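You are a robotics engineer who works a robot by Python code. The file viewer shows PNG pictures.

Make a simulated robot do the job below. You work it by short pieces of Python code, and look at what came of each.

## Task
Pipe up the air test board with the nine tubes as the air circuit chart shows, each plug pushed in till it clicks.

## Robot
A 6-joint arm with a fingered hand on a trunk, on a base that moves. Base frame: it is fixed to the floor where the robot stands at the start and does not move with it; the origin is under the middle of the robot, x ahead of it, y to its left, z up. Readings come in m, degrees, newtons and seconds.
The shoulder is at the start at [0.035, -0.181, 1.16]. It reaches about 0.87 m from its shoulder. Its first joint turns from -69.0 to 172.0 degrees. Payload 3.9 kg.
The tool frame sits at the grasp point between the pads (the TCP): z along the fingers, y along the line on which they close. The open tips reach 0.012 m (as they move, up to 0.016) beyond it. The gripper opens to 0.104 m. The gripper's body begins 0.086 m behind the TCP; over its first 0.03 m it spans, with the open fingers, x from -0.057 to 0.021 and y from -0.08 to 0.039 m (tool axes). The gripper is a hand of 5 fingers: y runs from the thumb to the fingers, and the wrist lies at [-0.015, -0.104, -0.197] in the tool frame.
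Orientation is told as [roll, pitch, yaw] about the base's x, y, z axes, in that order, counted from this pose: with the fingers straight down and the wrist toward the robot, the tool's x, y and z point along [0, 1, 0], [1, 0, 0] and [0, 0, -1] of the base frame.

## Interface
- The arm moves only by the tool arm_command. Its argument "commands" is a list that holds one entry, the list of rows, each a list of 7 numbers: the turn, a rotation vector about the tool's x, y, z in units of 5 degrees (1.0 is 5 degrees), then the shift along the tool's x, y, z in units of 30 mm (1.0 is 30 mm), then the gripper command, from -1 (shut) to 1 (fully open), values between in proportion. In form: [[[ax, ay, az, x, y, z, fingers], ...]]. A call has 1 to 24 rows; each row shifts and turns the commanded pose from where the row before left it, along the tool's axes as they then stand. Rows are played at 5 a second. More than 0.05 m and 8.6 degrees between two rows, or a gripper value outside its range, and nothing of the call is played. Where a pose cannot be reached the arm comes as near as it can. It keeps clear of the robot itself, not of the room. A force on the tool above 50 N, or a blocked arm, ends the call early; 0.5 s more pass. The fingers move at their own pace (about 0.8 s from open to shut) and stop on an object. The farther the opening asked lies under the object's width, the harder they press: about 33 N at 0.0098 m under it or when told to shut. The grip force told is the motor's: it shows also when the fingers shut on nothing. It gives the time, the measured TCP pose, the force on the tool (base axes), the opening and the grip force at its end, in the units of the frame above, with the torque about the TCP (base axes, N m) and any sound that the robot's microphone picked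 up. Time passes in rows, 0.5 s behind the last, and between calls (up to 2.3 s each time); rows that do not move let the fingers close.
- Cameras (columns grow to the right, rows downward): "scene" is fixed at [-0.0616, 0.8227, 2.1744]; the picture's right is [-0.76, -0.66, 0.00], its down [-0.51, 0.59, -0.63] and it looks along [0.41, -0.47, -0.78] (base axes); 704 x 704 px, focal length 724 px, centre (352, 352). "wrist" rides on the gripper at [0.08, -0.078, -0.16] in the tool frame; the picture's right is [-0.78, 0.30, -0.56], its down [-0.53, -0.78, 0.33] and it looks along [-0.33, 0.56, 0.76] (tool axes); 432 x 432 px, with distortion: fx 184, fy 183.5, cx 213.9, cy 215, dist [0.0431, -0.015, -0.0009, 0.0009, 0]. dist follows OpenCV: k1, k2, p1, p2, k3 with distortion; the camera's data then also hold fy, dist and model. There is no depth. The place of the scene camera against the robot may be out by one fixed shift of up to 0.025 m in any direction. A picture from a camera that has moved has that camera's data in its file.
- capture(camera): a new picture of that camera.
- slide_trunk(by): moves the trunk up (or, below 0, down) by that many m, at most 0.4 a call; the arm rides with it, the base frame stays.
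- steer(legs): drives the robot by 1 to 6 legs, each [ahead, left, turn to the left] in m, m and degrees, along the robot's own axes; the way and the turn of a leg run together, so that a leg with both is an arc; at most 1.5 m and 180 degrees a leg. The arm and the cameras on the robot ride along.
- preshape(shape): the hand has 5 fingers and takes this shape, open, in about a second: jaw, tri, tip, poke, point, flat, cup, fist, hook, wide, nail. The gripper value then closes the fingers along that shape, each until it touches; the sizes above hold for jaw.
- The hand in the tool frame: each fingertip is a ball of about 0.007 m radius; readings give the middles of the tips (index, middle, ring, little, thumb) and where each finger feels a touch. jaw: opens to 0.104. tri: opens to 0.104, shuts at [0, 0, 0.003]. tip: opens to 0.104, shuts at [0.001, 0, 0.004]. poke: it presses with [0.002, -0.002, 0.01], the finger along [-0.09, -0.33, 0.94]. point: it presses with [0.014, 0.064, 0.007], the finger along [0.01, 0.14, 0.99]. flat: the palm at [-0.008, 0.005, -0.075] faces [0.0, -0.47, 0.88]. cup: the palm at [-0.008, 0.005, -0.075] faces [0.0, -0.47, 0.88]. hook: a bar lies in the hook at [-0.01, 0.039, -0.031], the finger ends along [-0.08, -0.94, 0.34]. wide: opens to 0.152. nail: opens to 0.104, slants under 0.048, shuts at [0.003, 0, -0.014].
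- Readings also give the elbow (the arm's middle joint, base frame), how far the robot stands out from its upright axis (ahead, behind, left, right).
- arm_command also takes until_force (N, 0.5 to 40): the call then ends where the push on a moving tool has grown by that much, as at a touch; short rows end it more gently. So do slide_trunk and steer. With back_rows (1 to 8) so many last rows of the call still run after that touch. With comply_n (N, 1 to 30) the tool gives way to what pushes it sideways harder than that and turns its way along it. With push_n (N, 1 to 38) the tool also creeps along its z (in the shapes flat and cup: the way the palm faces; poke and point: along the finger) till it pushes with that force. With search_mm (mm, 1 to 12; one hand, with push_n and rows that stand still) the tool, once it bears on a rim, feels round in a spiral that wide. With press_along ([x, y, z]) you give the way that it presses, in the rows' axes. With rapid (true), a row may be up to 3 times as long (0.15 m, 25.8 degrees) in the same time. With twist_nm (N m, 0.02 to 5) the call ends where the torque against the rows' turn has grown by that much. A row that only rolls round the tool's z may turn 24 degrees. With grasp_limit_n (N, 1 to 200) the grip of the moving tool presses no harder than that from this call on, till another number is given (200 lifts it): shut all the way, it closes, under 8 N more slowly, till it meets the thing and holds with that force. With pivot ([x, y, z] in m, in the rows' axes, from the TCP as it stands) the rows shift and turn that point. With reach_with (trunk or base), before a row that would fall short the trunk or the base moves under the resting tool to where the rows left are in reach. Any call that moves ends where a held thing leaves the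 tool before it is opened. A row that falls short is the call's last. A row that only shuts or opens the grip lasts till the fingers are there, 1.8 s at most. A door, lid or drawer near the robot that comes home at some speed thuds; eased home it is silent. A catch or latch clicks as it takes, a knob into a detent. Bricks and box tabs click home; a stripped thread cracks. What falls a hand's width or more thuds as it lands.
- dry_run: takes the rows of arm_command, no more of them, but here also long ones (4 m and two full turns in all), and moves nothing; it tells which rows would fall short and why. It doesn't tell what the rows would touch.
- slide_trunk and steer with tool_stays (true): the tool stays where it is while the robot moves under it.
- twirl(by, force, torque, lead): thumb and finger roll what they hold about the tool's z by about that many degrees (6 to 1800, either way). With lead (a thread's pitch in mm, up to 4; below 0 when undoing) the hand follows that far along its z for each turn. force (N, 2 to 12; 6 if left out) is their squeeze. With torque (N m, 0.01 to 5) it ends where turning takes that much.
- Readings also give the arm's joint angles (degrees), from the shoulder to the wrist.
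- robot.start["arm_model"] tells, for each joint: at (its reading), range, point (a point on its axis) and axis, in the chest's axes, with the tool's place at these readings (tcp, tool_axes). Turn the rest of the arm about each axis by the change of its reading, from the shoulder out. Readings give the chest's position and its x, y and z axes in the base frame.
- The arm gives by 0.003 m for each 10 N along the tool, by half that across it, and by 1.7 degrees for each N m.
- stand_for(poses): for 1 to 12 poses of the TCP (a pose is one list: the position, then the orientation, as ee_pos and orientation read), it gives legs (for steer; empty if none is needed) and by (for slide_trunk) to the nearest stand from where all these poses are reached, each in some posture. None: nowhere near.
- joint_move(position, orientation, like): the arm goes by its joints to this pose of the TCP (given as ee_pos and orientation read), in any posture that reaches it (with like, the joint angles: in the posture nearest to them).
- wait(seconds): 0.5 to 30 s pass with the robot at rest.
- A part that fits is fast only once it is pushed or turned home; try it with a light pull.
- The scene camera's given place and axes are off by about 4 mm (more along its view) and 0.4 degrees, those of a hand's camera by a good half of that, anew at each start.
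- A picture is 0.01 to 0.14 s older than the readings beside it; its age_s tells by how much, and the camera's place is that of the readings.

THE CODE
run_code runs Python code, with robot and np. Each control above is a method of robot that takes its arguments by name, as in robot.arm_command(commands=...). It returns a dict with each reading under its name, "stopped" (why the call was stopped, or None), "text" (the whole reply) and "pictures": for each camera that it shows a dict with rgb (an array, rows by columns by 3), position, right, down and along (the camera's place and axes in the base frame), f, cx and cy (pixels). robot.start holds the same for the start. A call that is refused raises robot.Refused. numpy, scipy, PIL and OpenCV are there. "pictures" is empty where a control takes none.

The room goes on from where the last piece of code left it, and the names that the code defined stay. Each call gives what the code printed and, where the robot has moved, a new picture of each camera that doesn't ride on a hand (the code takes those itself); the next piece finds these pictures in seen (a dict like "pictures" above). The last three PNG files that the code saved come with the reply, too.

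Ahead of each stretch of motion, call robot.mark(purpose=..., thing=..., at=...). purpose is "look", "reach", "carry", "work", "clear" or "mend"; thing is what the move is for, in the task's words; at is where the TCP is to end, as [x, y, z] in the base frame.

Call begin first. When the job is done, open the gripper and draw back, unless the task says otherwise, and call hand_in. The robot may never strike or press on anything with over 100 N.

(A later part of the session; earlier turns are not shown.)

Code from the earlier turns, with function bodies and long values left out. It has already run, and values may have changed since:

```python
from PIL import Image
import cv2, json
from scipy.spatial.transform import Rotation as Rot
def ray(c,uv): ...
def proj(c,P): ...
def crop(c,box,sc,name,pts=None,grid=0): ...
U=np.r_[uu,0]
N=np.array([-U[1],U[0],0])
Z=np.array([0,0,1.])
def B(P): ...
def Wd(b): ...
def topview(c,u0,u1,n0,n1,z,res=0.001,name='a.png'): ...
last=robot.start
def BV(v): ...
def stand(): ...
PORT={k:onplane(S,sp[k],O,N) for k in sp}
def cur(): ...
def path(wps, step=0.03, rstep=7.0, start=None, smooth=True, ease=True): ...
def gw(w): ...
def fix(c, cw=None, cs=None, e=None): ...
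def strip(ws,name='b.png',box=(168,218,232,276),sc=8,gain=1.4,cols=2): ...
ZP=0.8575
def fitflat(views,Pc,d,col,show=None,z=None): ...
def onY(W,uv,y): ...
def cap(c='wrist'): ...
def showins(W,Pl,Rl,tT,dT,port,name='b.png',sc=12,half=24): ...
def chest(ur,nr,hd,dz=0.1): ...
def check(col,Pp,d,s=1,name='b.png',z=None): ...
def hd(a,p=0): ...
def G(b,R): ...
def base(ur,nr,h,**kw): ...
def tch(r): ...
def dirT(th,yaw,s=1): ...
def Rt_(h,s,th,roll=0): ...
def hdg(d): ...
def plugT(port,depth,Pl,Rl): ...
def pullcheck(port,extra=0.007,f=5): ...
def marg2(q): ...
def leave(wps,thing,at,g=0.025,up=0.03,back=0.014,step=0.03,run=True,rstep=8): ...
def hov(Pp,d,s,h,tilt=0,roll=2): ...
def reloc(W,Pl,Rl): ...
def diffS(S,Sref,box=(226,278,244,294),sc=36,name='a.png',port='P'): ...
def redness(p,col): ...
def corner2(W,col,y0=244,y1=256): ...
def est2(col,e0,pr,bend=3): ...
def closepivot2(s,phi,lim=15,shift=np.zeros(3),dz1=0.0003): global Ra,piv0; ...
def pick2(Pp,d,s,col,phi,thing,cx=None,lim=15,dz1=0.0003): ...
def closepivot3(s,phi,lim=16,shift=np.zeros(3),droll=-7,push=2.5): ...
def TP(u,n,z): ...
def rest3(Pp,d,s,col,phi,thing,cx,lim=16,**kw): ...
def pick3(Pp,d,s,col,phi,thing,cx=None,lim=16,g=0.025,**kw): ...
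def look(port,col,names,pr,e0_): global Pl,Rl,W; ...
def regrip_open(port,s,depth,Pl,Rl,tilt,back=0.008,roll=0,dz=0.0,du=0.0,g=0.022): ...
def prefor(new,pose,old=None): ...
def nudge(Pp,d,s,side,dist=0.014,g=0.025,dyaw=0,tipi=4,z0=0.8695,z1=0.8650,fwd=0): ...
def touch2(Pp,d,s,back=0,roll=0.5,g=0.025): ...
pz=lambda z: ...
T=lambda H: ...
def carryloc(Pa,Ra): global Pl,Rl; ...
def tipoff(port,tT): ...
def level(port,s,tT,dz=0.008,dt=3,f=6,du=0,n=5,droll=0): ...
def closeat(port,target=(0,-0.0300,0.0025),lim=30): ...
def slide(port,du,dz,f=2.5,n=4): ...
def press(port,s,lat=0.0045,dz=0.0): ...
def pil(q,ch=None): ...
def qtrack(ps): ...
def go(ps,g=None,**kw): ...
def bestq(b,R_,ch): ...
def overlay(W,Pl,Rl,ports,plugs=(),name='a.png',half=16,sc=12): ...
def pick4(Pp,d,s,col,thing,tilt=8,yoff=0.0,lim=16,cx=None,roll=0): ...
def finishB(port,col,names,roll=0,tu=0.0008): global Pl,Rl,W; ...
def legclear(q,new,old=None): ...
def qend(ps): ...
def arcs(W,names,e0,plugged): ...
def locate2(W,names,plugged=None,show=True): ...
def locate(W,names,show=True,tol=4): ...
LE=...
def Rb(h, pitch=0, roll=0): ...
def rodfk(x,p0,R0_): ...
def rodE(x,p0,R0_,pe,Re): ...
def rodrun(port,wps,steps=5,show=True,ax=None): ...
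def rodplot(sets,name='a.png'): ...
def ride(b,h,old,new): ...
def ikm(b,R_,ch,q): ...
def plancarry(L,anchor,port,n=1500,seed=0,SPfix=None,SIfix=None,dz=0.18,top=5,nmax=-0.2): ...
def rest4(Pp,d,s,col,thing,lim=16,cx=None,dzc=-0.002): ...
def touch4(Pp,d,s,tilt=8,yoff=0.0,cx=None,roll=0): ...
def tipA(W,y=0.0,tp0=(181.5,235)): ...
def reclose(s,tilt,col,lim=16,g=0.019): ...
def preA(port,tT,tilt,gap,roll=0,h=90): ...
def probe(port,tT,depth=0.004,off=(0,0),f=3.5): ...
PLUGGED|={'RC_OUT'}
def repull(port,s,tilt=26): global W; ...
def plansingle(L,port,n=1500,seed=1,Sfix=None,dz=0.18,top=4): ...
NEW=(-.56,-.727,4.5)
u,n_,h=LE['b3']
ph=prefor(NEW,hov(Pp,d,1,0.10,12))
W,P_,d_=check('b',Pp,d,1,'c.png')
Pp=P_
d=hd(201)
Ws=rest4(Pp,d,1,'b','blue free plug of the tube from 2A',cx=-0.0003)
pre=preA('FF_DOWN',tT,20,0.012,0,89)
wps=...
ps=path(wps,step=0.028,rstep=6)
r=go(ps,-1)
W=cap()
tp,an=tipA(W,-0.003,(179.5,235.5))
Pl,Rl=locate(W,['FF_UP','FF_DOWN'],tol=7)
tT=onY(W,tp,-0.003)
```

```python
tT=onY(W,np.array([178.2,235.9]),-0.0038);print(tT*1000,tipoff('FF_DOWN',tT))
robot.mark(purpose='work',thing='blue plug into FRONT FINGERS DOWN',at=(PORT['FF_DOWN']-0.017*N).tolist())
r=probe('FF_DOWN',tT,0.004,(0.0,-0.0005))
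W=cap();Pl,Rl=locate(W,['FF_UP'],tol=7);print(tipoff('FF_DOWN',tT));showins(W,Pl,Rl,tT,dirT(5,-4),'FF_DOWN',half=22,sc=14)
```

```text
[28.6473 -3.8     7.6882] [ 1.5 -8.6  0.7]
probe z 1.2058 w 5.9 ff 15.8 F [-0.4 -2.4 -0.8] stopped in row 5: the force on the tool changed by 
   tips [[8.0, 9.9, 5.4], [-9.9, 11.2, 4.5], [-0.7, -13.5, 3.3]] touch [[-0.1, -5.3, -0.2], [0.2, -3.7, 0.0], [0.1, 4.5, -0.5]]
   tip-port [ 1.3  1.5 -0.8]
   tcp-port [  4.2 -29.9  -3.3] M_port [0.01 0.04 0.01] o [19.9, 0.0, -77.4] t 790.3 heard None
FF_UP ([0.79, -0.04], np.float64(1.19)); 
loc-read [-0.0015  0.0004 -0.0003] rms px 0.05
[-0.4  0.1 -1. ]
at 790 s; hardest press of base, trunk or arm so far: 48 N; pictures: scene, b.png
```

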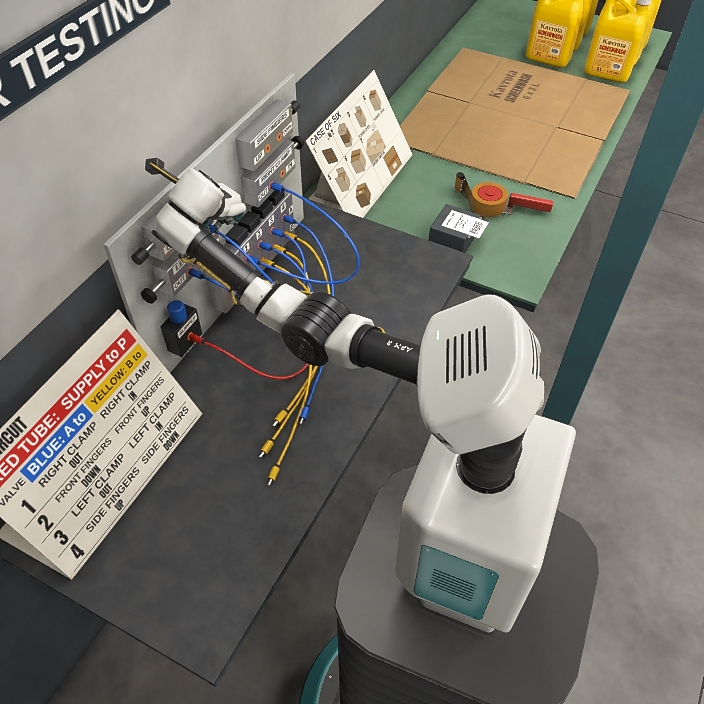

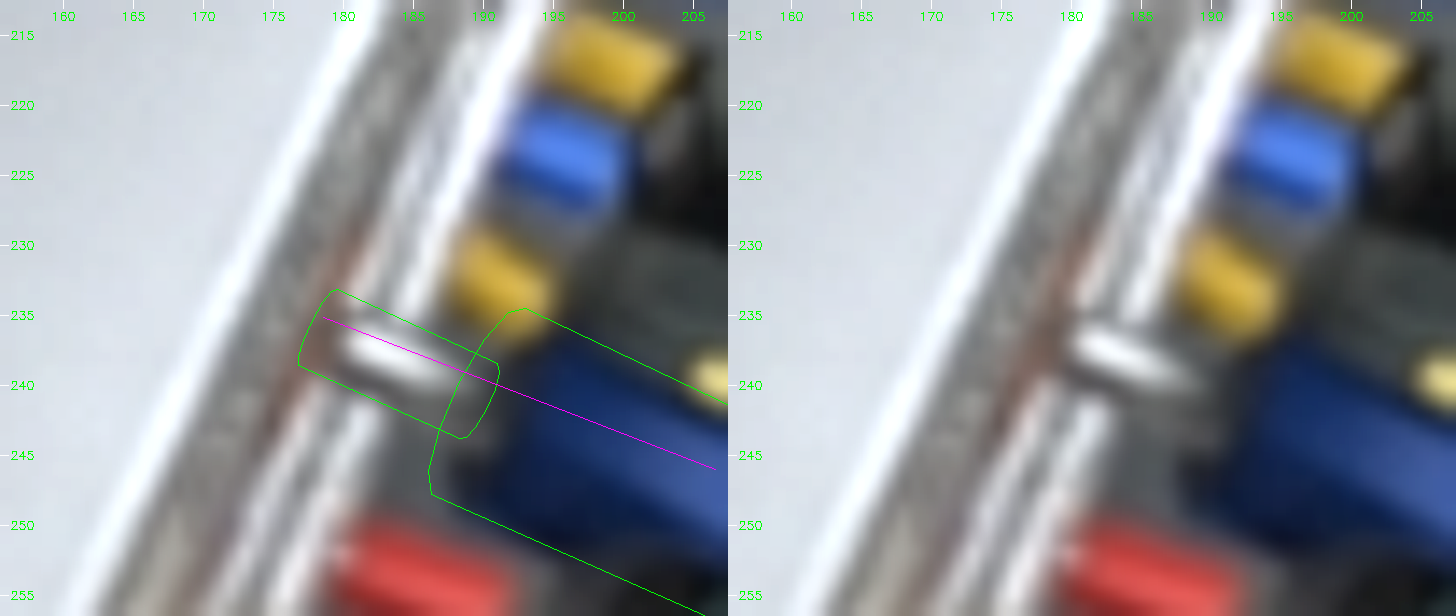

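```python
import time
W=cap();Image.fromarray(W['rgb']).resize((864,864),Image.BICUBIC).save('a.png')
crop(W,(160,215,215,260),16,'b.png',grid=5)
print(tT, BV(cur()[0]-PORT['FF_DOWN']), BV(Pl-PORT['FF_DOWN']))
```

```text
[ 0.0286 -0.0038  0.0077] [ 0.0042 -0.0299 -0.0033] [ 0.0028 -0.0295 -0.0035]
at 790 s; hardest press of base, trunk or arm so far: 48 N; pictures: a.png, b.png
```

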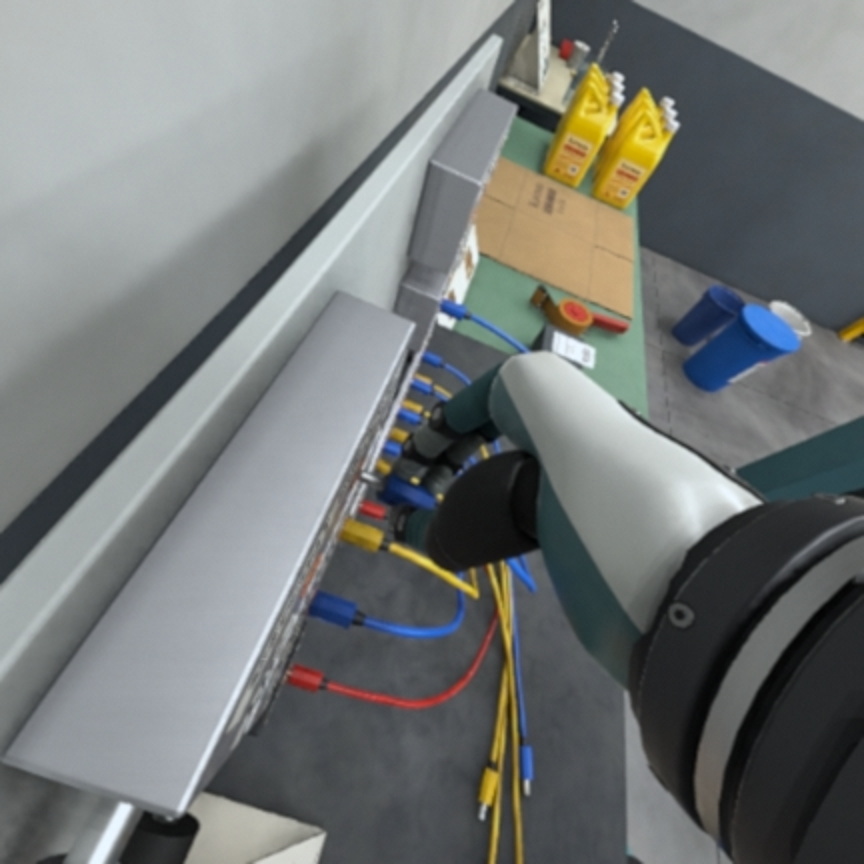

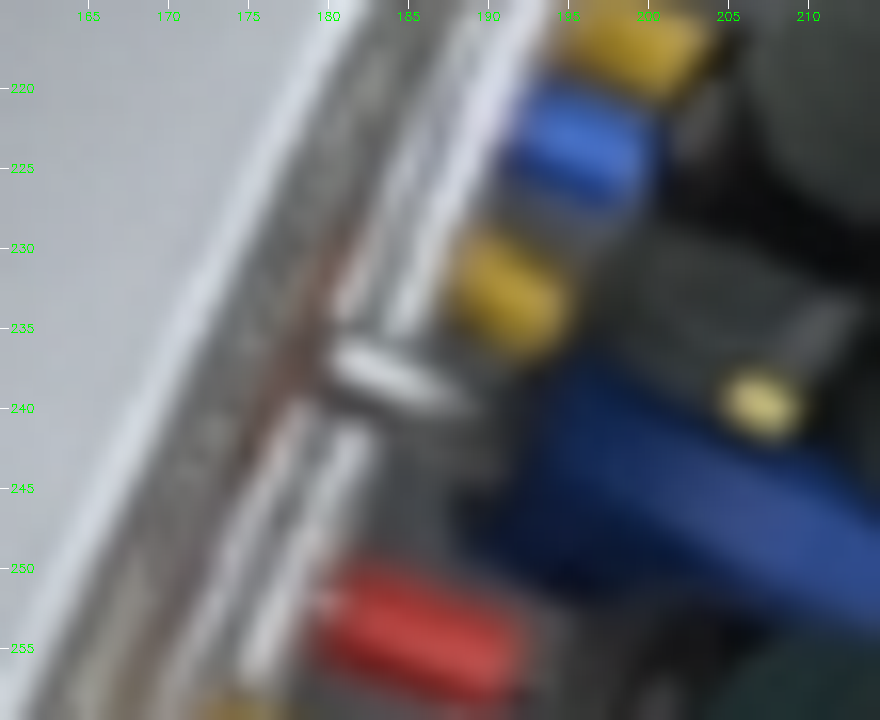

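```python
Pl,Rl=locate(W,['FF_UP','FF_DOWN'],tol=8)
print(tipoff('FF_DOWN',tT))
cf=fix(W,e=np.r_[Pl-W['tcp'],Rot.from_matrix(Rl@W['R'].T).as_rotvec()])
o,dr=ray(cf,(179.5,236.5));print('ray',BV(dr),'port px',proj(cf,PORT['FF_DOWN']))
print(last['wrist_force'],BV(np.array(last['wrist_force'])),BV(np.array(last['moment'])))
tch(last)
showins(W,Pl,Rl,tT,(tT-np.array([0,-.0005,.004]))/np.linalg.norm(tT-np.array([0,-.0005,.004])),'FF_DOWN')
```

```text
FF_UP ([0.82, -0.04], np.float64(1.05)); FF_DOWN ([10.83, -5.11], np.float64(0.22)); 
loc-read [-0.0015  0.0004 -0.0003] rms px 0.05
[-0.4  0.1 -1. ]
ray [ 0.4012  0.055  -0.9143] port px [[178.6067 235.1505]]
[-2.4, -0.2, -0.8] [-0.3769 -2.3786 -0.8   ] [-0.0026  0.0315  0.03  ]
   tips [[8.0, 9.9, 5.4], [-9.9, 11.2, 4.5], [-0.7, -13.5, 3.3]] touch [[-0.1, -5.3, -0.2], [0.2, -3.7, 0.0], [0.1, 4.5, -0.5]]
at 790 s; hardest press of base, trunk or arm so far: 48 N; pictures: b.png
```

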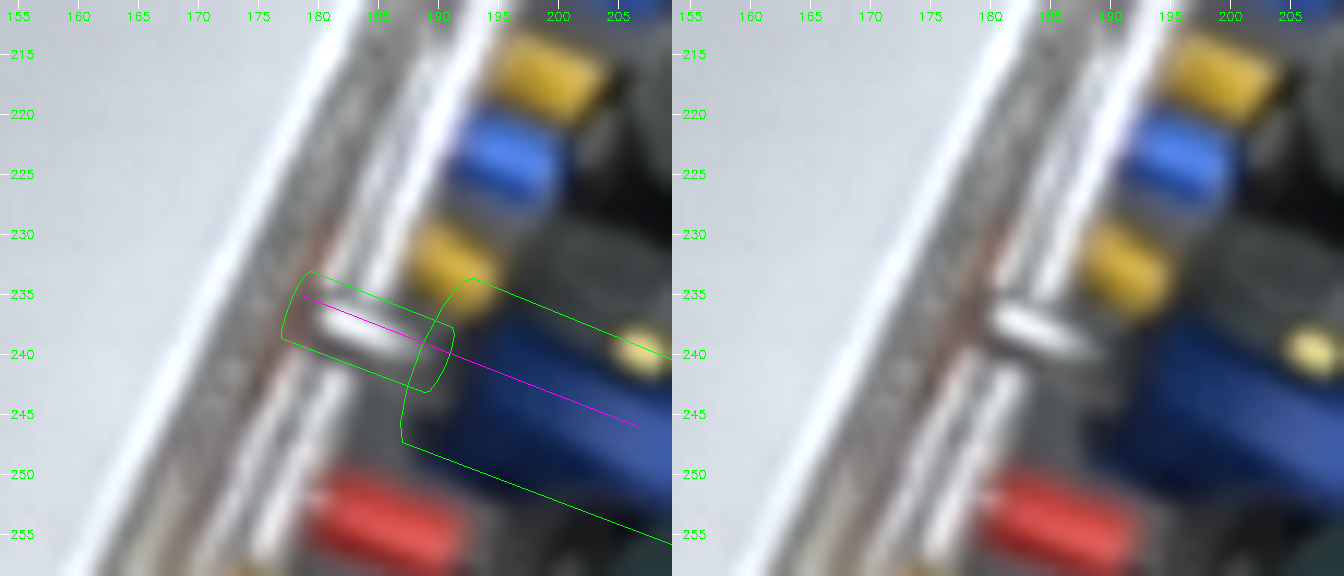

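```python
robot.mark(purpose='work',thing='blue tube plug into FF DOWN',at=(PORT['FF_DOWN']-0.026*N).tolist())
Pa,Ra=cur();r=slide('FF_DOWN',-0.0010,0.0030,2.5);carryloc(Pa,Ra);print(tipoff('FF_DOWN',tT))
W=cap();Pl,Rl=locate(W,['FF_UP','FF_DOWN'],tol=8);print(tipoff('FF_DOWN',tT))
dT=(tT-np.array([0,-.0005,.004]))/np.linalg.norm(tT-np.array([0,-.0005,.004]))
showins(W,Pl,Rl,tT,dT,'FF_DOWN')
```

```text
slide z 1.2082 w 5.6 ff 15.8 F [ 0.6 -0.2  0.2]  
   tips [[8.2, 10.8, 5.8], [-7.8, 11.4, 3.7], [-0.2, -14.7, 2.8]] touch [[-0.2, -4.8, -0.3], [-0.2, -5.3, 0.4], [-0.5, 5.1, 0.4]]
   tcp-port [  2.  -28.8  -0.9] M_port [ 0.04 -0.01 -0.  ] o [19.9, 0.0, -77.4] t 791.5 heard None
[-2.7  1.3  1.4]
FF_UP ([0.44, 1.53], np.float64(0.18)); FF_DOWN None; 
loc-read [0.0001 0.0004 0.    ] rms px 0.05
[-1.1  1.3  1.7]
at 792 s; hardest press of base, trunk or arm so far: 48 N; pictures: scene, b.png
```

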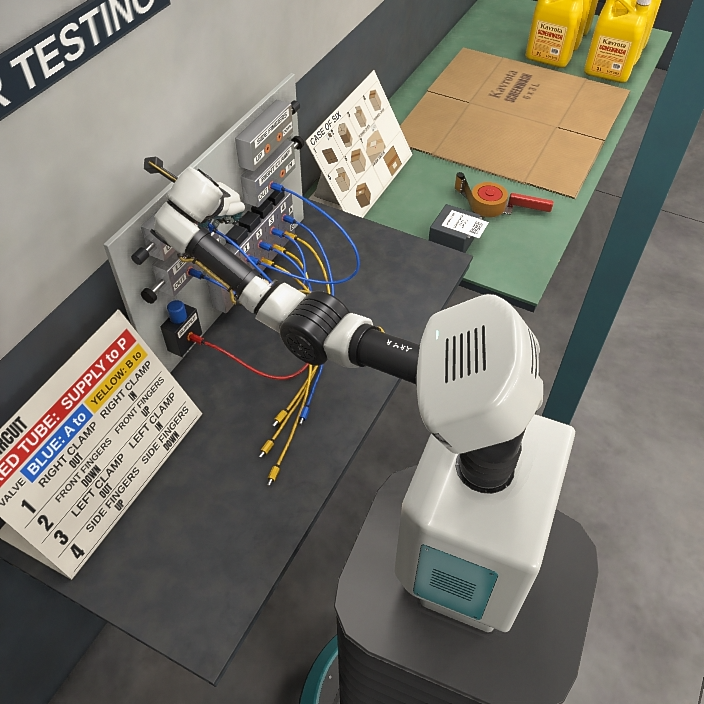

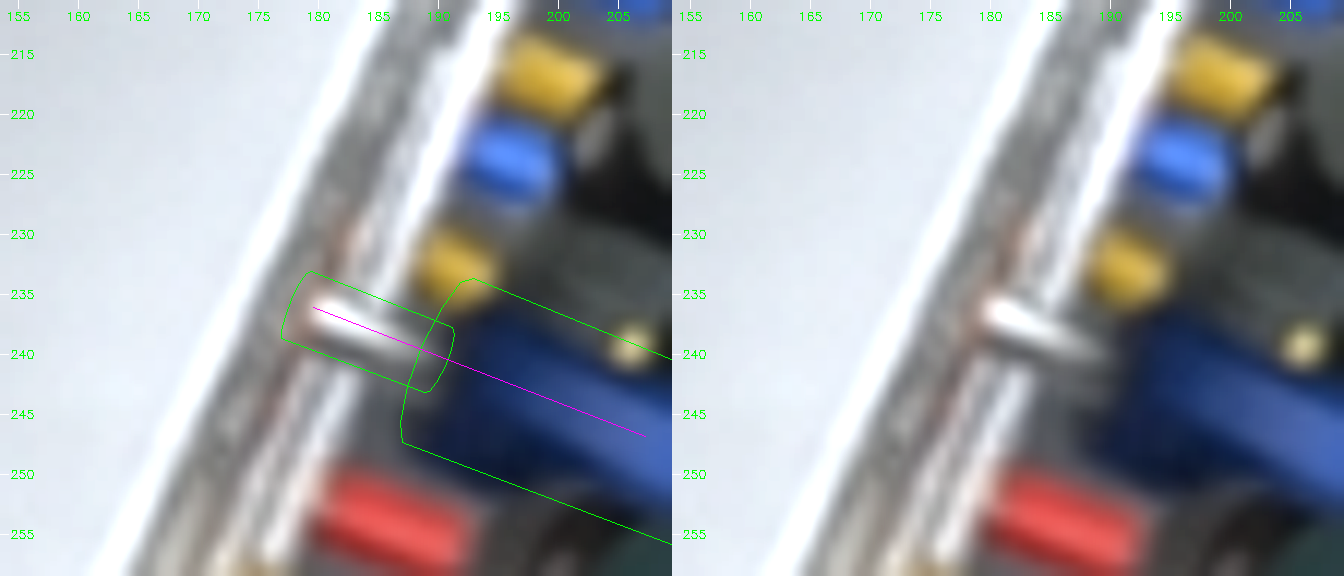

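```python
r=level('FF_DOWN',1,None,0.007,3,7,n=8);print(tipoff('FF_DOWN',tT))
W=cap();Pl,Rl=locate(W,['FF_UP','FF_DOWN'],tol=8);print(tipoff('FF_DOWN',tT))
showins(W,Pl,Rl,tT,dT,'FF_DOWN')
```

```text
level z 1.2117 w 5.7 ff 15.6 F [-0.2 -4.4 -3.3]  
   tips [[7.5, 9.3, 5.4], [-10.6, 10.7, 4.3], [-1.9, -13.9, 3.6]] touch [[1.1, -4.9, -0.7], [0.5, -5.1, 0.5], [-0.1, 4.6, 0.0]]
   tcp-port [  3.1 -26.6   2.6] M_port [0.03 0.02 0.01] o [22.1, 0.2, -77.2] t 793.4 heard None
[0.  3.4 6.3]
FF_UP ([1.96, -4.95], np.float64(0.65)); FF_DOWN ([12.51, -3.56], np.float64(0.35)); 
loc-read [-0.0053  0.0004 -0.0007] rms px 0.11
[-5.4  3.4  5.7]
at 793 s; hardest press of base, trunk or arm so far: 48 N; pictures: scene, b.png
```

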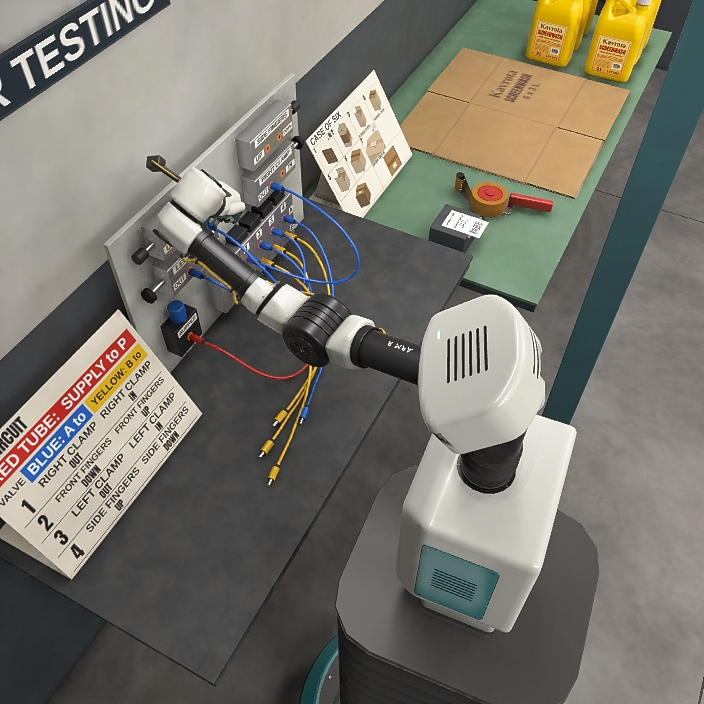

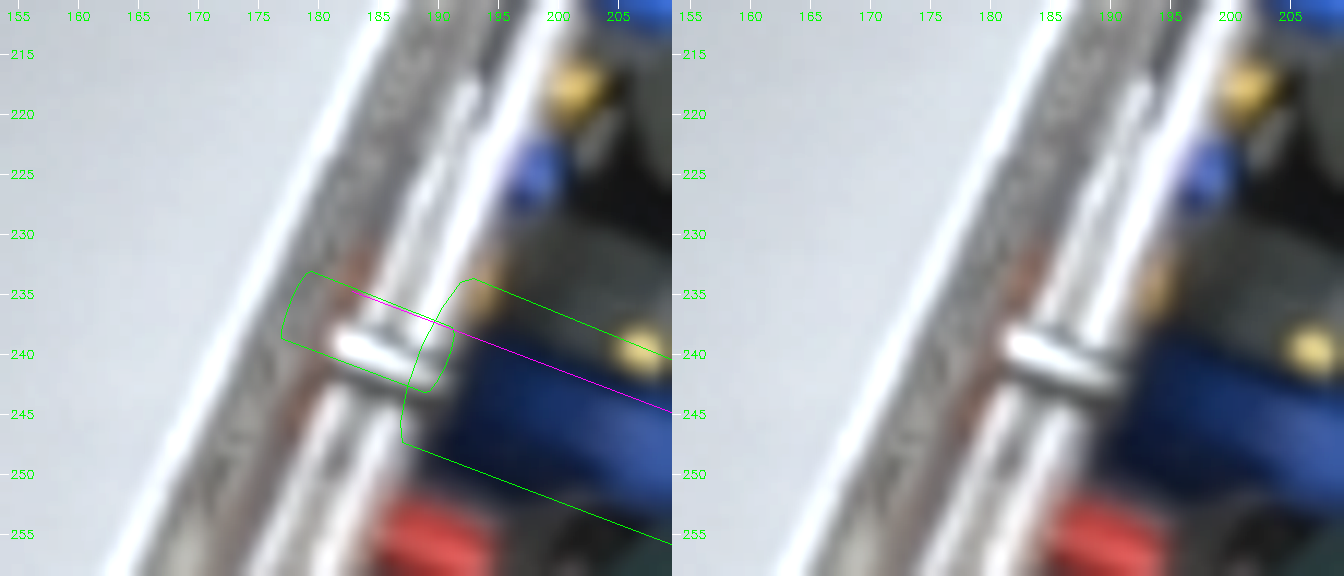

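```python
Pl,Rl=cur()
r=level('FF_DOWN',1,None,0.002,2,10,n=6);print(tipoff('FF_DOWN',tT))
W=cap();Pl0,Rl0=cur()
try:
    Pl,Rl=locate(W,['FF_UP','FF_DOWN'],tol=5);print(tipoff('FF_DOWN',tT))
except Exception as e: print(e)
showins(W,Pl0,Rl0,tT,dT,'FF_DOWN')
```

```text
level z 1.2170 w 5.2 ff 15.5 F [-0.6 -4.5 -0.1]  
   tips [[7.7, 8.1, 4.2], [-10.6, 10.7, 4.3], [-0.9, -13.0, 3.2]] touch [[-0.8, -3.4, 3.4], [0.3, -4.4, -1.2], [0.0, 3.9, 1.1]]
   tcp-port [  2.1 -22.7   7.9] M_port [ 0.01  0.   -0.  ] o [24.7, 0.0, -77.7] t 795.1 heard None
[-1.   6.6 12.9]
FF_UP ([1.45, 1.56], np.float64(1.41)); FF_DOWN None; 
loc-read [-0.0002  0.0003  0.    ] rms px 0.05
[-1.2  6.9 13. ]
at 795 s; hardest press of base, trunk or arm so far: 48 N; pictures: scene, b.png
```

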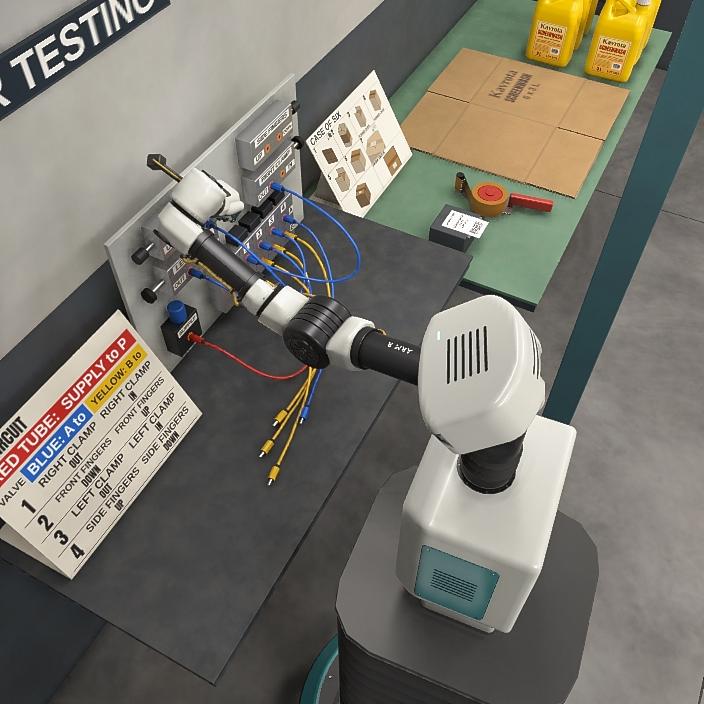

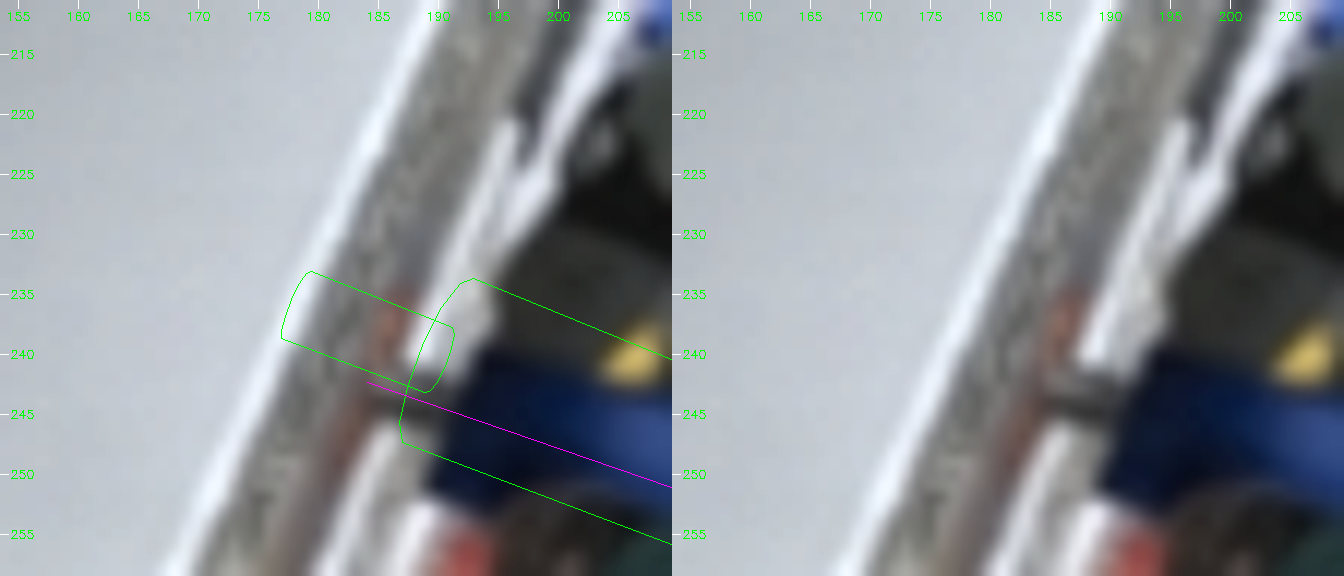

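```python
Pl,Rl=cur()
r=regrip_open('FF_DOWN',1,0.007,Pl,Rl,26,back=0.0062)
W=cap();Pl0,Rl0=cur()
try:
    Pl,Rl=locate(W,['FF_UP','FF_DOWN'],tol=6);print(BV(Pl-PORT['FF_DOWN'])*1000)
except Exception as e: print(e)
tT_,dT_=plugT('FF_DOWN',0.007,Pl,Rl);showins(W,Pl,Rl,tT_,dT_,'FF_DOWN')
```

```text
regrip z 1.2136 w 21.2 ff 0.0 F [-0.3  0.1 -0.9]  
   tips [[9.7, 17.9, 3.7], [-8.4, 18.3, 3.7], [-0.8, -19.7, 3.2]] touch [None, None, None]
   tcp-port [  0.4 -30.3   4.5] M_port [ 0.03 -0.02 -0.03] o [26.1, 0.3, -75.8] t 797.5 heard None
FF_UP ([0.56, 1.59], np.float64(1.29)); FF_DOWN ([2.39, -3.4], np.float64(0.26)); 
loc-read [ 0.      0.0013 -0.0008] rms px 2.34
[  0.4428 -29.007    3.7601]
at 798 s; hardest press of base, trunk or arm so far: 48 N; pictures: scene, b.png
```

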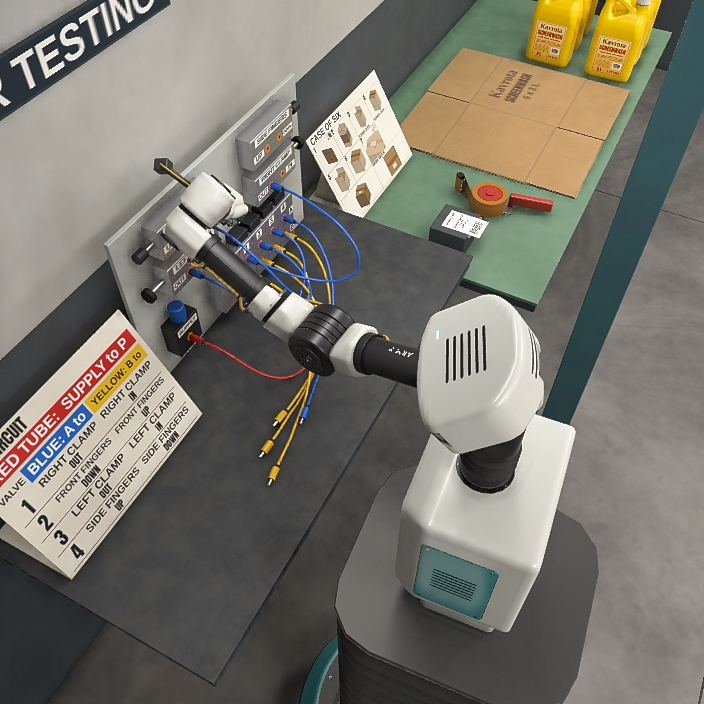

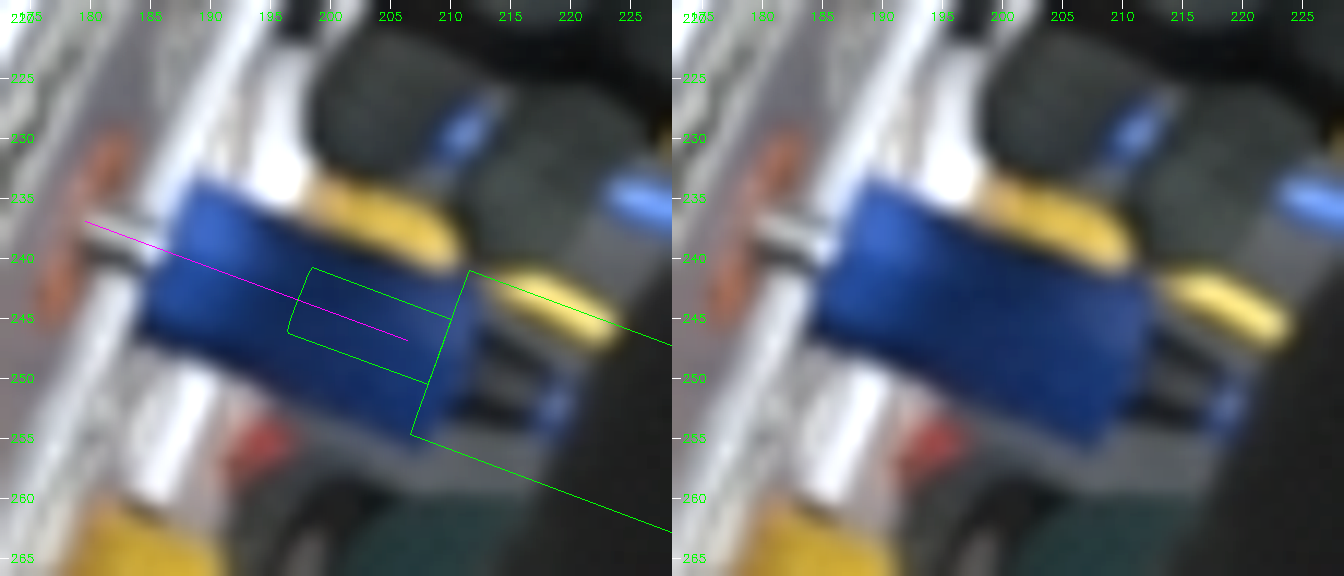

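```python
r=closeat('FF_DOWN',(0,-0.0292,0.003))
W1=cap()
r=press('FF_DOWN',1)
W2=cap();strip([W1,W2],box=(168,218,232,276))
```

```text
close z 1.2132 w 8.5 ff 30.0 F [ 1.2 -1.3  1.2]  
   tips [[9.2, 11.7, 4.9], [-8.4, 12.2, 3.6], [0.0, -12.5, 3.6]] touch [[0.3, -3.5, 0.6], [2.8, -5.2, 1.3], [0.1, 6.5, 0.7]]
   tcp-port [  0.5 -30.8   4.1] M_port [-0.02  0.01  0.03] o [26.1, 0.3, -75.8] t 798.6 heard None
home z 1.2185 w 4.5 ff 30.3 F [  4.5 -18.5   4.4]  snap
   tips [[13.2, 6.6, 3.6], [-8.4, 12.2, 3.6], [-2.8, -10.4, 3.0]] touch [[2.2, -1.3, 3.9], [-0.8, -4.5, -0.4], [-0.9, 3.1, 1.3]]
   tcp-port [ -0.  -21.4   9.4] M_port [ 0.16  0.1  -0.11] o [26.2, 0.0, -76.6] t 801.3 heard snap
at 801 s; hardest press of base, trunk or arm so far: 48 N; pictures: scene, b.png
```

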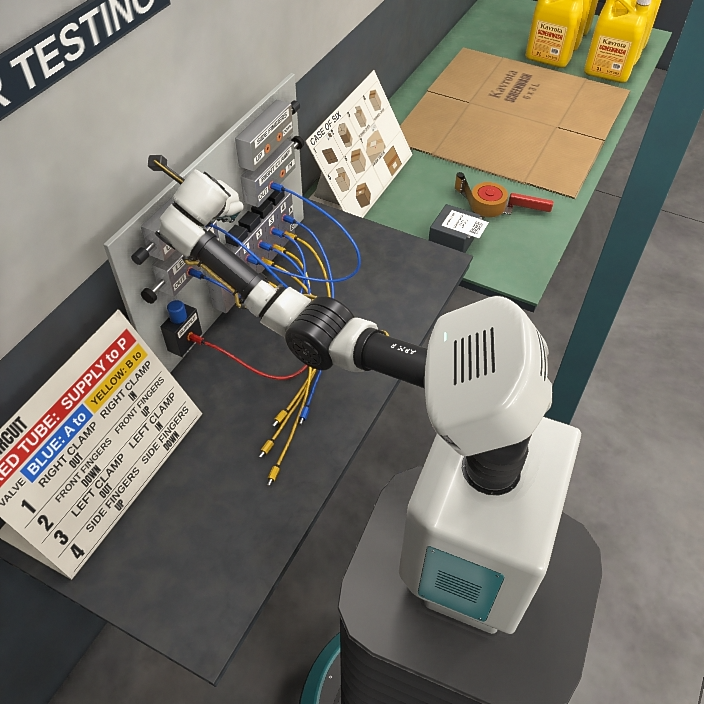

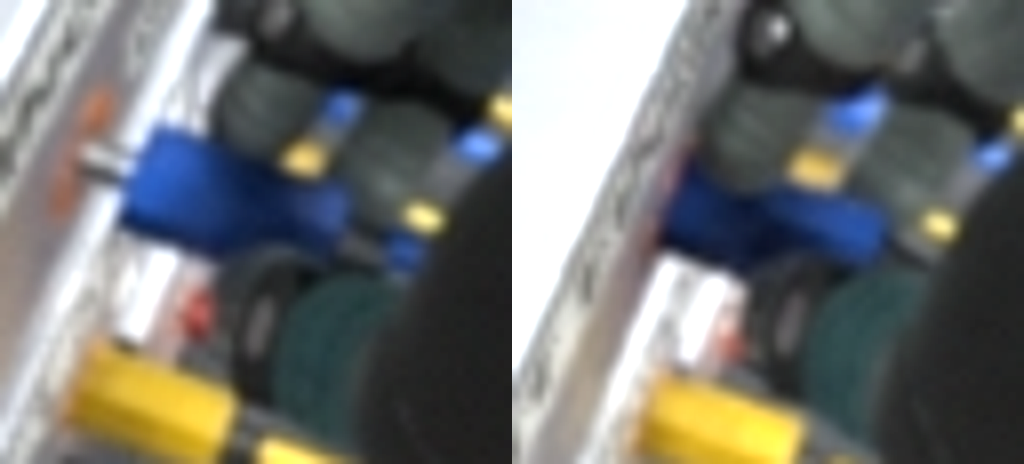

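```python
r=pullcheck('FF_DOWN',extra=0.005)
W3=cap();strip([W2,W3],box=(168,218,232,276))
PLUGGED.add('FF_DOWN');LE.pop('b3',None);LE.pop('b4',None)
```

```text
pull z 1.2186 w 5.9 ff 30.1 F [2.9 3.8 4.6]  
   tips [[13.3, 7.4, 2.6], [-14.6, 10.0, 3.0], [-2.1, -9.4, 2.0]] touch [[2.6, -1.3, 6.0], [0.1, -4.0, -1.3], [0.1, 4.7, 1.0]]
   tcp-port [ -1.9 -22.8   9.5] M_port [ 0.08 -0.04 -0.07] o [26.7, 0.1, -76.2] t 802.5 heard None
at 802 s; hardest press of base, trunk or arm so far: 48 N; pictures: scene, b.png
```

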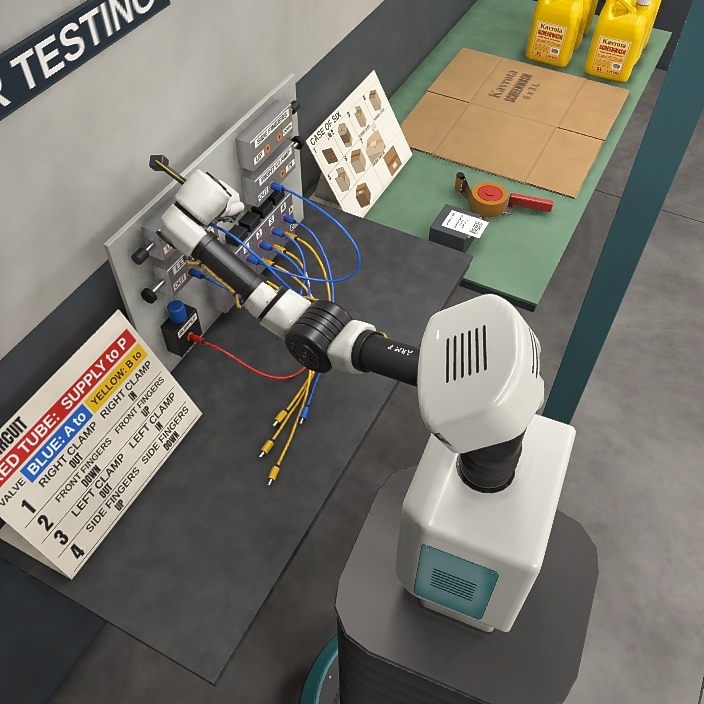

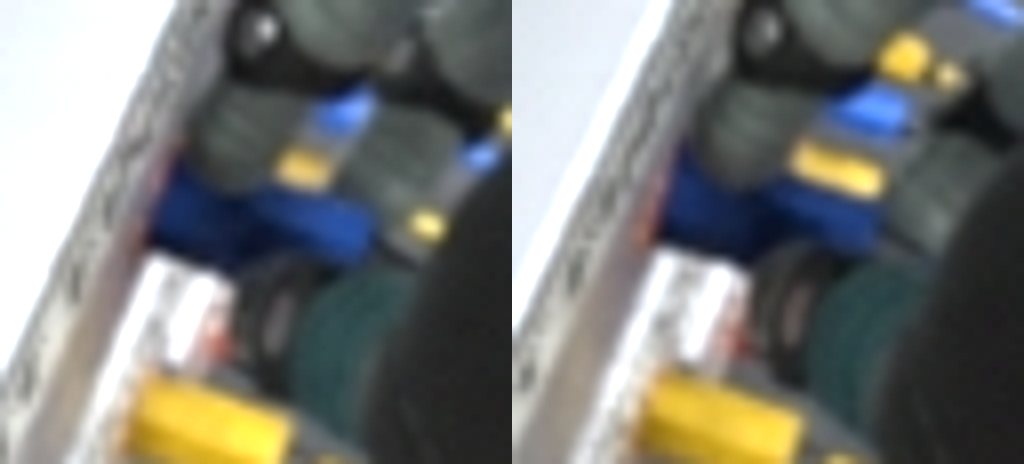

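```python
S=fix(cap('scene'));topview(S,-0.47,-0.13,-0.40,-0.17,ZP,res=0.0004)
print(stand(),last['joint angles'])
g=plancarry(LE['y4'],'1B','RC_IN',n=5000)
```

```text
[-0.5477 -0.7271  5.0323] [66.4, 12.0, 0.0, 51.8, -29.9, -89.6, 86.5]
164 202
5.38 SP [-0.466 -0.784 24.195] SI [-0.268 -0.755 16.112] pre [-0.287 -0.23   1.008] 135 27 post [-0.013 -0.23   1.008] 126 m 17.2
5.93 SP [-0.559 -0.776 11.613] SI [-0.276 -0.732  9.421] pre [-0.347 -0.235  1.013] 142 26 post [-0.043 -0.2    1.013] 140 m 18.0
6.54 SP [-0.531 -0.8   20.519] SI [-0.216 -0.789 24.399] pre [-0.293 -0.243  1.052] 134 22 post [-0.016 -0.217  1.052] 138 m 15.0
6.61 SP [-0.495 -0.844 24.805] SI [-0.253 -0.73  14.026] pre [-0.284 -0.274  1.009] 134 18 post [ 0.061 -0.209  1.009] 124 m 14.1
6.88 SP [-0.425 -0.85  26.521] SI [-0.157 -0.779 15.749] pre [-0.283 -0.287  1.046] 146 21 post [ 0.089 -0.253  1.046] 135 m 12.8
at 802 s; hardest press of base, trunk or arm so far: 48 N; pictures: a.png
```

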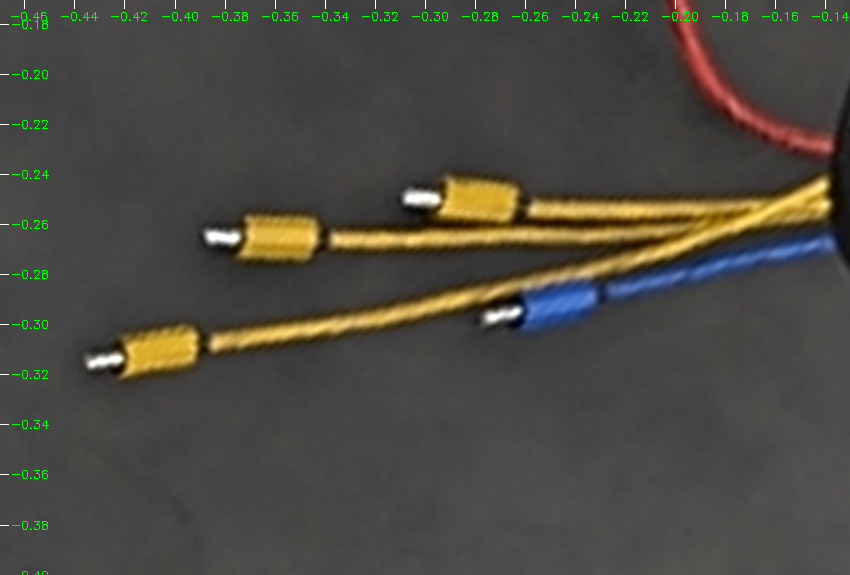

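```python
print(bestq((-.407,-.311,ZP),Rt_(188,1,6),chest(*stand(),0.18)), bestq((-.407,-.311,ZP),Rt_(188,1,12),chest(*stand(),0.18)))
try:
    g=plancarry(LE['y4'],'1B','RC_IN',n=5000,SPfix=stand(),nmax=-0.22)
except Exception as e: print('x',e)
g2=plancarry(LE['y4'],'1B','RC_IN',n=8000,nmax=-0.23,seed=3,top=8)
print({k:np.round(B(v),3).tolist() for k,v in PORT.items()})
Image.fromarray(S['rgb']).crop((130,120,430,500)).resize((900,1140),Image.BICUBIC).save('a.png')
```

```text
(np.float64(6.5825258123930475), array([ -6.882 ,  -5.4175,   0.    , 112.7144,   3.1456, -67.9393,  -3.668 ])) (np.float64(11.549200095026842), array([ -7.2182,  -0.4508,   0.    , 113.0678,  12.1258, -67.8529,   0.0519]))
0 220
x high <= 0
168 197
6.11 SP [-0.417 -0.847 29.862] SI [-0.241 -0.745  9.228] pre [-0.314 -0.259  1.014] 152 26 post [ 0.063 -0.232  1.014] 131 m 15.0
6.28 SP [-0.487 -0.811 25.686] SI [-0.301 -0.724  9.7  ] pre [-0.299 -0.243  1.057] 145 19 post [ 0.037 -0.23   1.057] 129 m 13.6
6.83 SP [-0.521 -0.771 15.   ] SI [-0.197 -0.74  10.344] pre [-0.317 -0.263  1.004] 144 24 post [ 0.047 -0.25   1.004] 139 m 13.8
7.13 SP [-0.526 -0.743 17.803] SI [-0.181 -0.785 19.936] pre [-0.26  -0.213  1.051] 132 25 post [ 0.066 -0.245  1.051] 135 m 11.6
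7.30 SP [-0.423 -0.889 27.25 ] SI [-0.216 -0.747 10.916] pre [-0.249 -0.315  1.011] 132 18 post [ 0.112 -0.245  1.011] 116 m 13.7
7.34 SP [-0.435 -0.827 26.037] SI [-0.155 -0.752 10.581] pre [-0.313 -0.276  1.033] 150 25 post [ 0.11  -0.253  1.033] 135 m 12.7
7.46 SP [-0.522 -0.811 21.095] SI [-0.214 -0.754 13.745] pre [-0.357 -0.285  1.005] 160 20 post [ 0.017 -0.253  1.005] 153 m 13.8
7.50 SP [-0.521 -0.771 15.   ] SI [-0.245 -0.78  21.632] pre [-0.336 -0.268  1.018] 151 23 post [-0.119 -0.259  1.018] 157 m 11.5
{'SF_DOWN': [0.175, -0.0, 1.209], 'SF_UP': [0.126, 0.0, 1.209], 'RC_IN': [0.175, 0.0, 1.109], 'RC_OUT': [0.126, 0.0, 1.109], '4A': [0.165, 0.0, 0.983], 'FF_DOWN': [-0.145, -0.0, 1.209], '3A': [0.11, 0.0, 0.983], 'FF_UP': [-0.195, 0.0, 1.209], '4B': [0.165, 0.0, 0.928], '2A': [0.055, 0.0, 0.983], '3B': [0.11, 0.0, 0.928], 'LC_IN': [-0.145, 0.0, 1.109], '1A': [0.0, 0.0, 0.983], '2B': [0.055, -0.0, 0.928], 'LC_OUT': [-0.195, 0.0, 1.109], '1B': [0.0, -0.0, 0.928], 'P': [-0.07, 0.0, 0.951], 'SUP': [-0.241, 0.0, 0.949]}
at 802 s; hardest press of base, trunk or arm so far: 48 N; pictures: a.png
```

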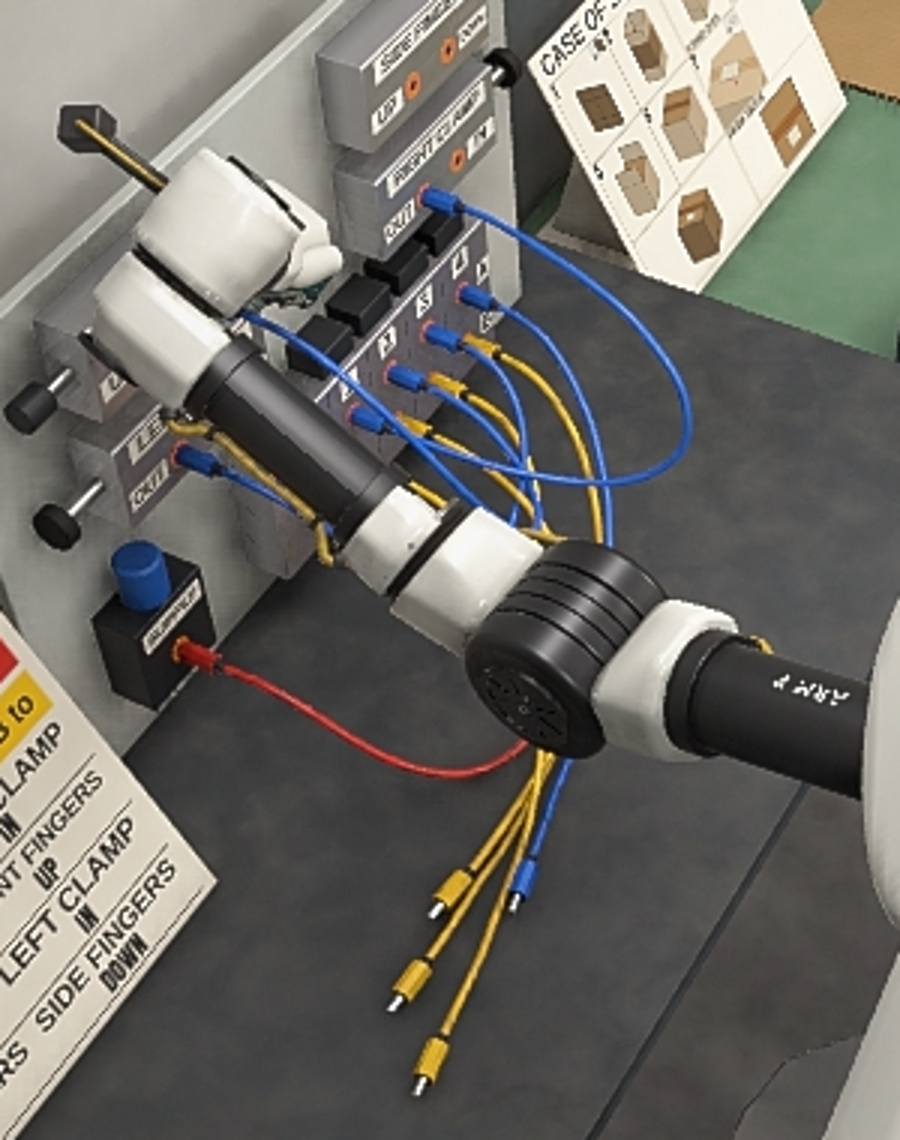

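```python
NEW=(-.487,-.811,25.0);SI=(-.29,-.725,10)
g=plancarry(LE['y4'],'1B','RC_IN',n=9000,SPfix=NEW,SIfix=SI,nmax=-0.235,seed=4)
Pp=Wd([-.407,-.311,ZP]);d=hd(188)
ph=prefor(NEW,hov(Pp,d,1,0.11,12));print(B(ph[0]),hdg(ph[1][:,0]))
wps=[G((-.165,-.12,1.25),Rt_(105,1,26)),G((-.22,-.25,1.17),Rt_(135,1,22)),ph]
leave(wps,'x',Pp,run=False)
P,R=cur();ps=path([(P-0.014*N+0.03*Z,R)]+wps,step=0.03,rstep=8)
print(qtrack(ps)[-1], legclear(qend(ps),NEW))
```

```text
1 1
5.11 SP [-0.487 -0.811 25.   ] SI [-0.29  -0.725 10.   ] pre [-0.272 -0.25   1.004] 146 18 post [ 0.062 -0.239  1.004] 131 m 18.1
5.17 SP [-0.487 -0.811 25.   ] SI [-0.29  -0.725 10.   ] pre [-0.247 -0.242  1.001] 139 18 post [ 0.089 -0.237  1.001] 124 m 18.4
5.39 SP [-0.487 -0.811 25.   ] SI [-0.29  -0.725 10.   ] pre [-0.255 -0.249  1.013] 139 20 post [ 0.079 -0.242  1.013] 124 m 17.2
5.40 SP [-0.487 -0.811 25.   ] SI [-0.29  -0.725 10.   ] pre [-0.298 -0.258  1.002] 149 19 post [ 0.036 -0.24   1.002] 134 m 16.8
5.44 SP [-0.487 -0.811 25.   ] SI [-0.29  -0.725 10.   ] pre [-0.261 -0.245  1.014] 135 20 post [ 0.075 -0.237  1.014] 120 m 18.4
[-0.3008 -0.2841  0.9714] 167.60724742048703
20 rows; margins [25, 25, 23, 18, 13, 8, 5, 2, 1, 1, 4, 11, 10, 10, 11, 12, 14, 16, 18, 19] q2 min 12 err 0.1
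not run every row is in reach
fingertips at the last pose, as now bent (base frame): [[0.609, 0.265, 0.97], [0.613, 0.236, 0.964], [0.603, 0.212, 1.03], [0.602, 0.199, 1.032], [0.594, 0.248, 0.968]]
([-2, 21, 124, 15, -84, 33], np.float64(0.0), 19, 0.557) [0.559, 0.55, 0.544, 0.539, 0.537]
at 802 s; hardest press of base, trunk or arm so far: 48 N; pictures: scene
```

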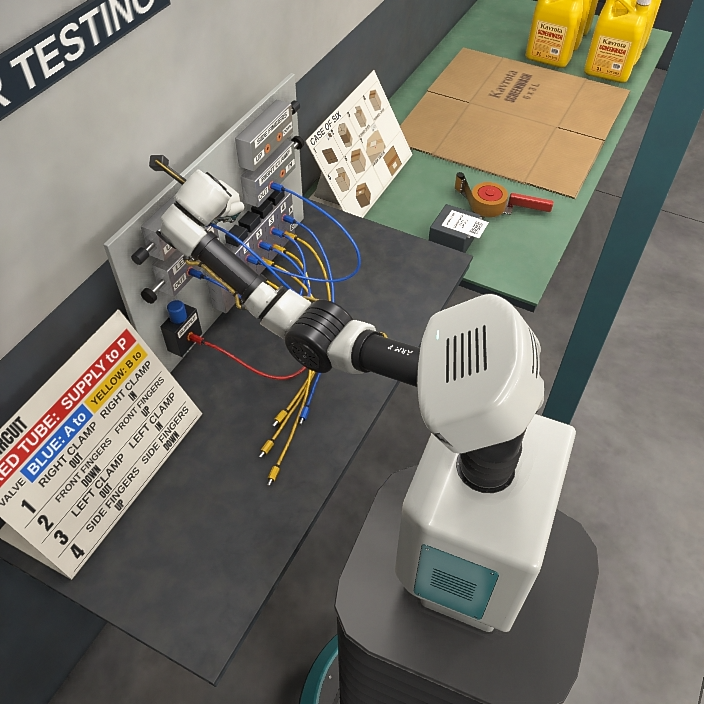

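```python
for wps in ([G((-.17,-.12,1.24),Rt_(115,1,30)),G((-.23,-.23,1.14),Rt_(148,1,26)),ph],
            [G((-.18,-.11,1.235),Rt_(118,1,34)),G((-.24,-.22,1.12),Rt_(150,1,28)),ph]):
    ps=path([(P-0.014*N+0.03*Z,R)]+wps,step=0.03,rstep=8);tr=qtrack(ps);print(len(ps),[t[2] for t in tr],tr[7])
```

```text
18 [23, 19, 15, 12, 10, 10, 11, 14, 20, 17, 14, 14, 14, 15, 15, 17, 18, 19] ([27, 38, 118, 23, -100, 71], np.float64(0.1), 14, 0.519)
18 [23, 20, 17, 15, 15, 15, 16, 18, 23, 21, 18, 17, 16, 16, 17, 17, 18, 19] ([28, 36, 115, 21, -96, 71], np.float64(0.0), 18, 0.534)
at 802 s; hardest press of base, trunk or arm so far: 48 N; pictures: none, as the robot has not moved
```

```python
r=leave([G((-.18,-.11,1.24),Rt_(118,1,34)),G((-.24,-.22,1.125),Rt_(150,1,28)),ph],'yellow tube plug (from 1B)',Pp)
W1=cap()
r=base(*NEW)
W2=cap();Pp,d=fitflat([W1,W2],Pp,d,'y',show='b.png');print(B(Pp),hdg(d))
```

```text
20 rows; margins [25, 25, 23, 19, 17, 15, 14, 14, 15, 18, 22, 20, 17, 16, 16, 16, 16, 17, 18, 19] q2 min 12 err 0.1
t 807.6 B [-0.2942 -0.2874  0.9725] o [12.0, 2.4, 2.2] F(u,n,z) [ 0.2 -0.1 -0.5] w 0.0269 ff 0.1 q [ -3  22 125  17 -84  33] | stop: None {"joints allow a turn about the tool's z of": [70.0, -120.0], 'hardest press of base, trunk or arm so far': '48 N', 'stops so far': 2}
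t 809.5 B [-0.3994 -0.3126  0.9719] o [12.2, 2.3, 22.1] F(u,n,z) [ 0.5 -0.2 -0.4] w 0.0269 ff 0.1 q [ -3  22 125  17 -84  33] | stop: None {'hardest press of base, trunk or arm so far': '48 N', 'stops so far': 2}
stand [-0.4823 -0.8097 25.0323]
[-0.4072 -0.309   0.8575] -170.92159893139038
at 810 s; hardest press of base, trunk or arm so far: 48 N; pictures: scene, b.png
```

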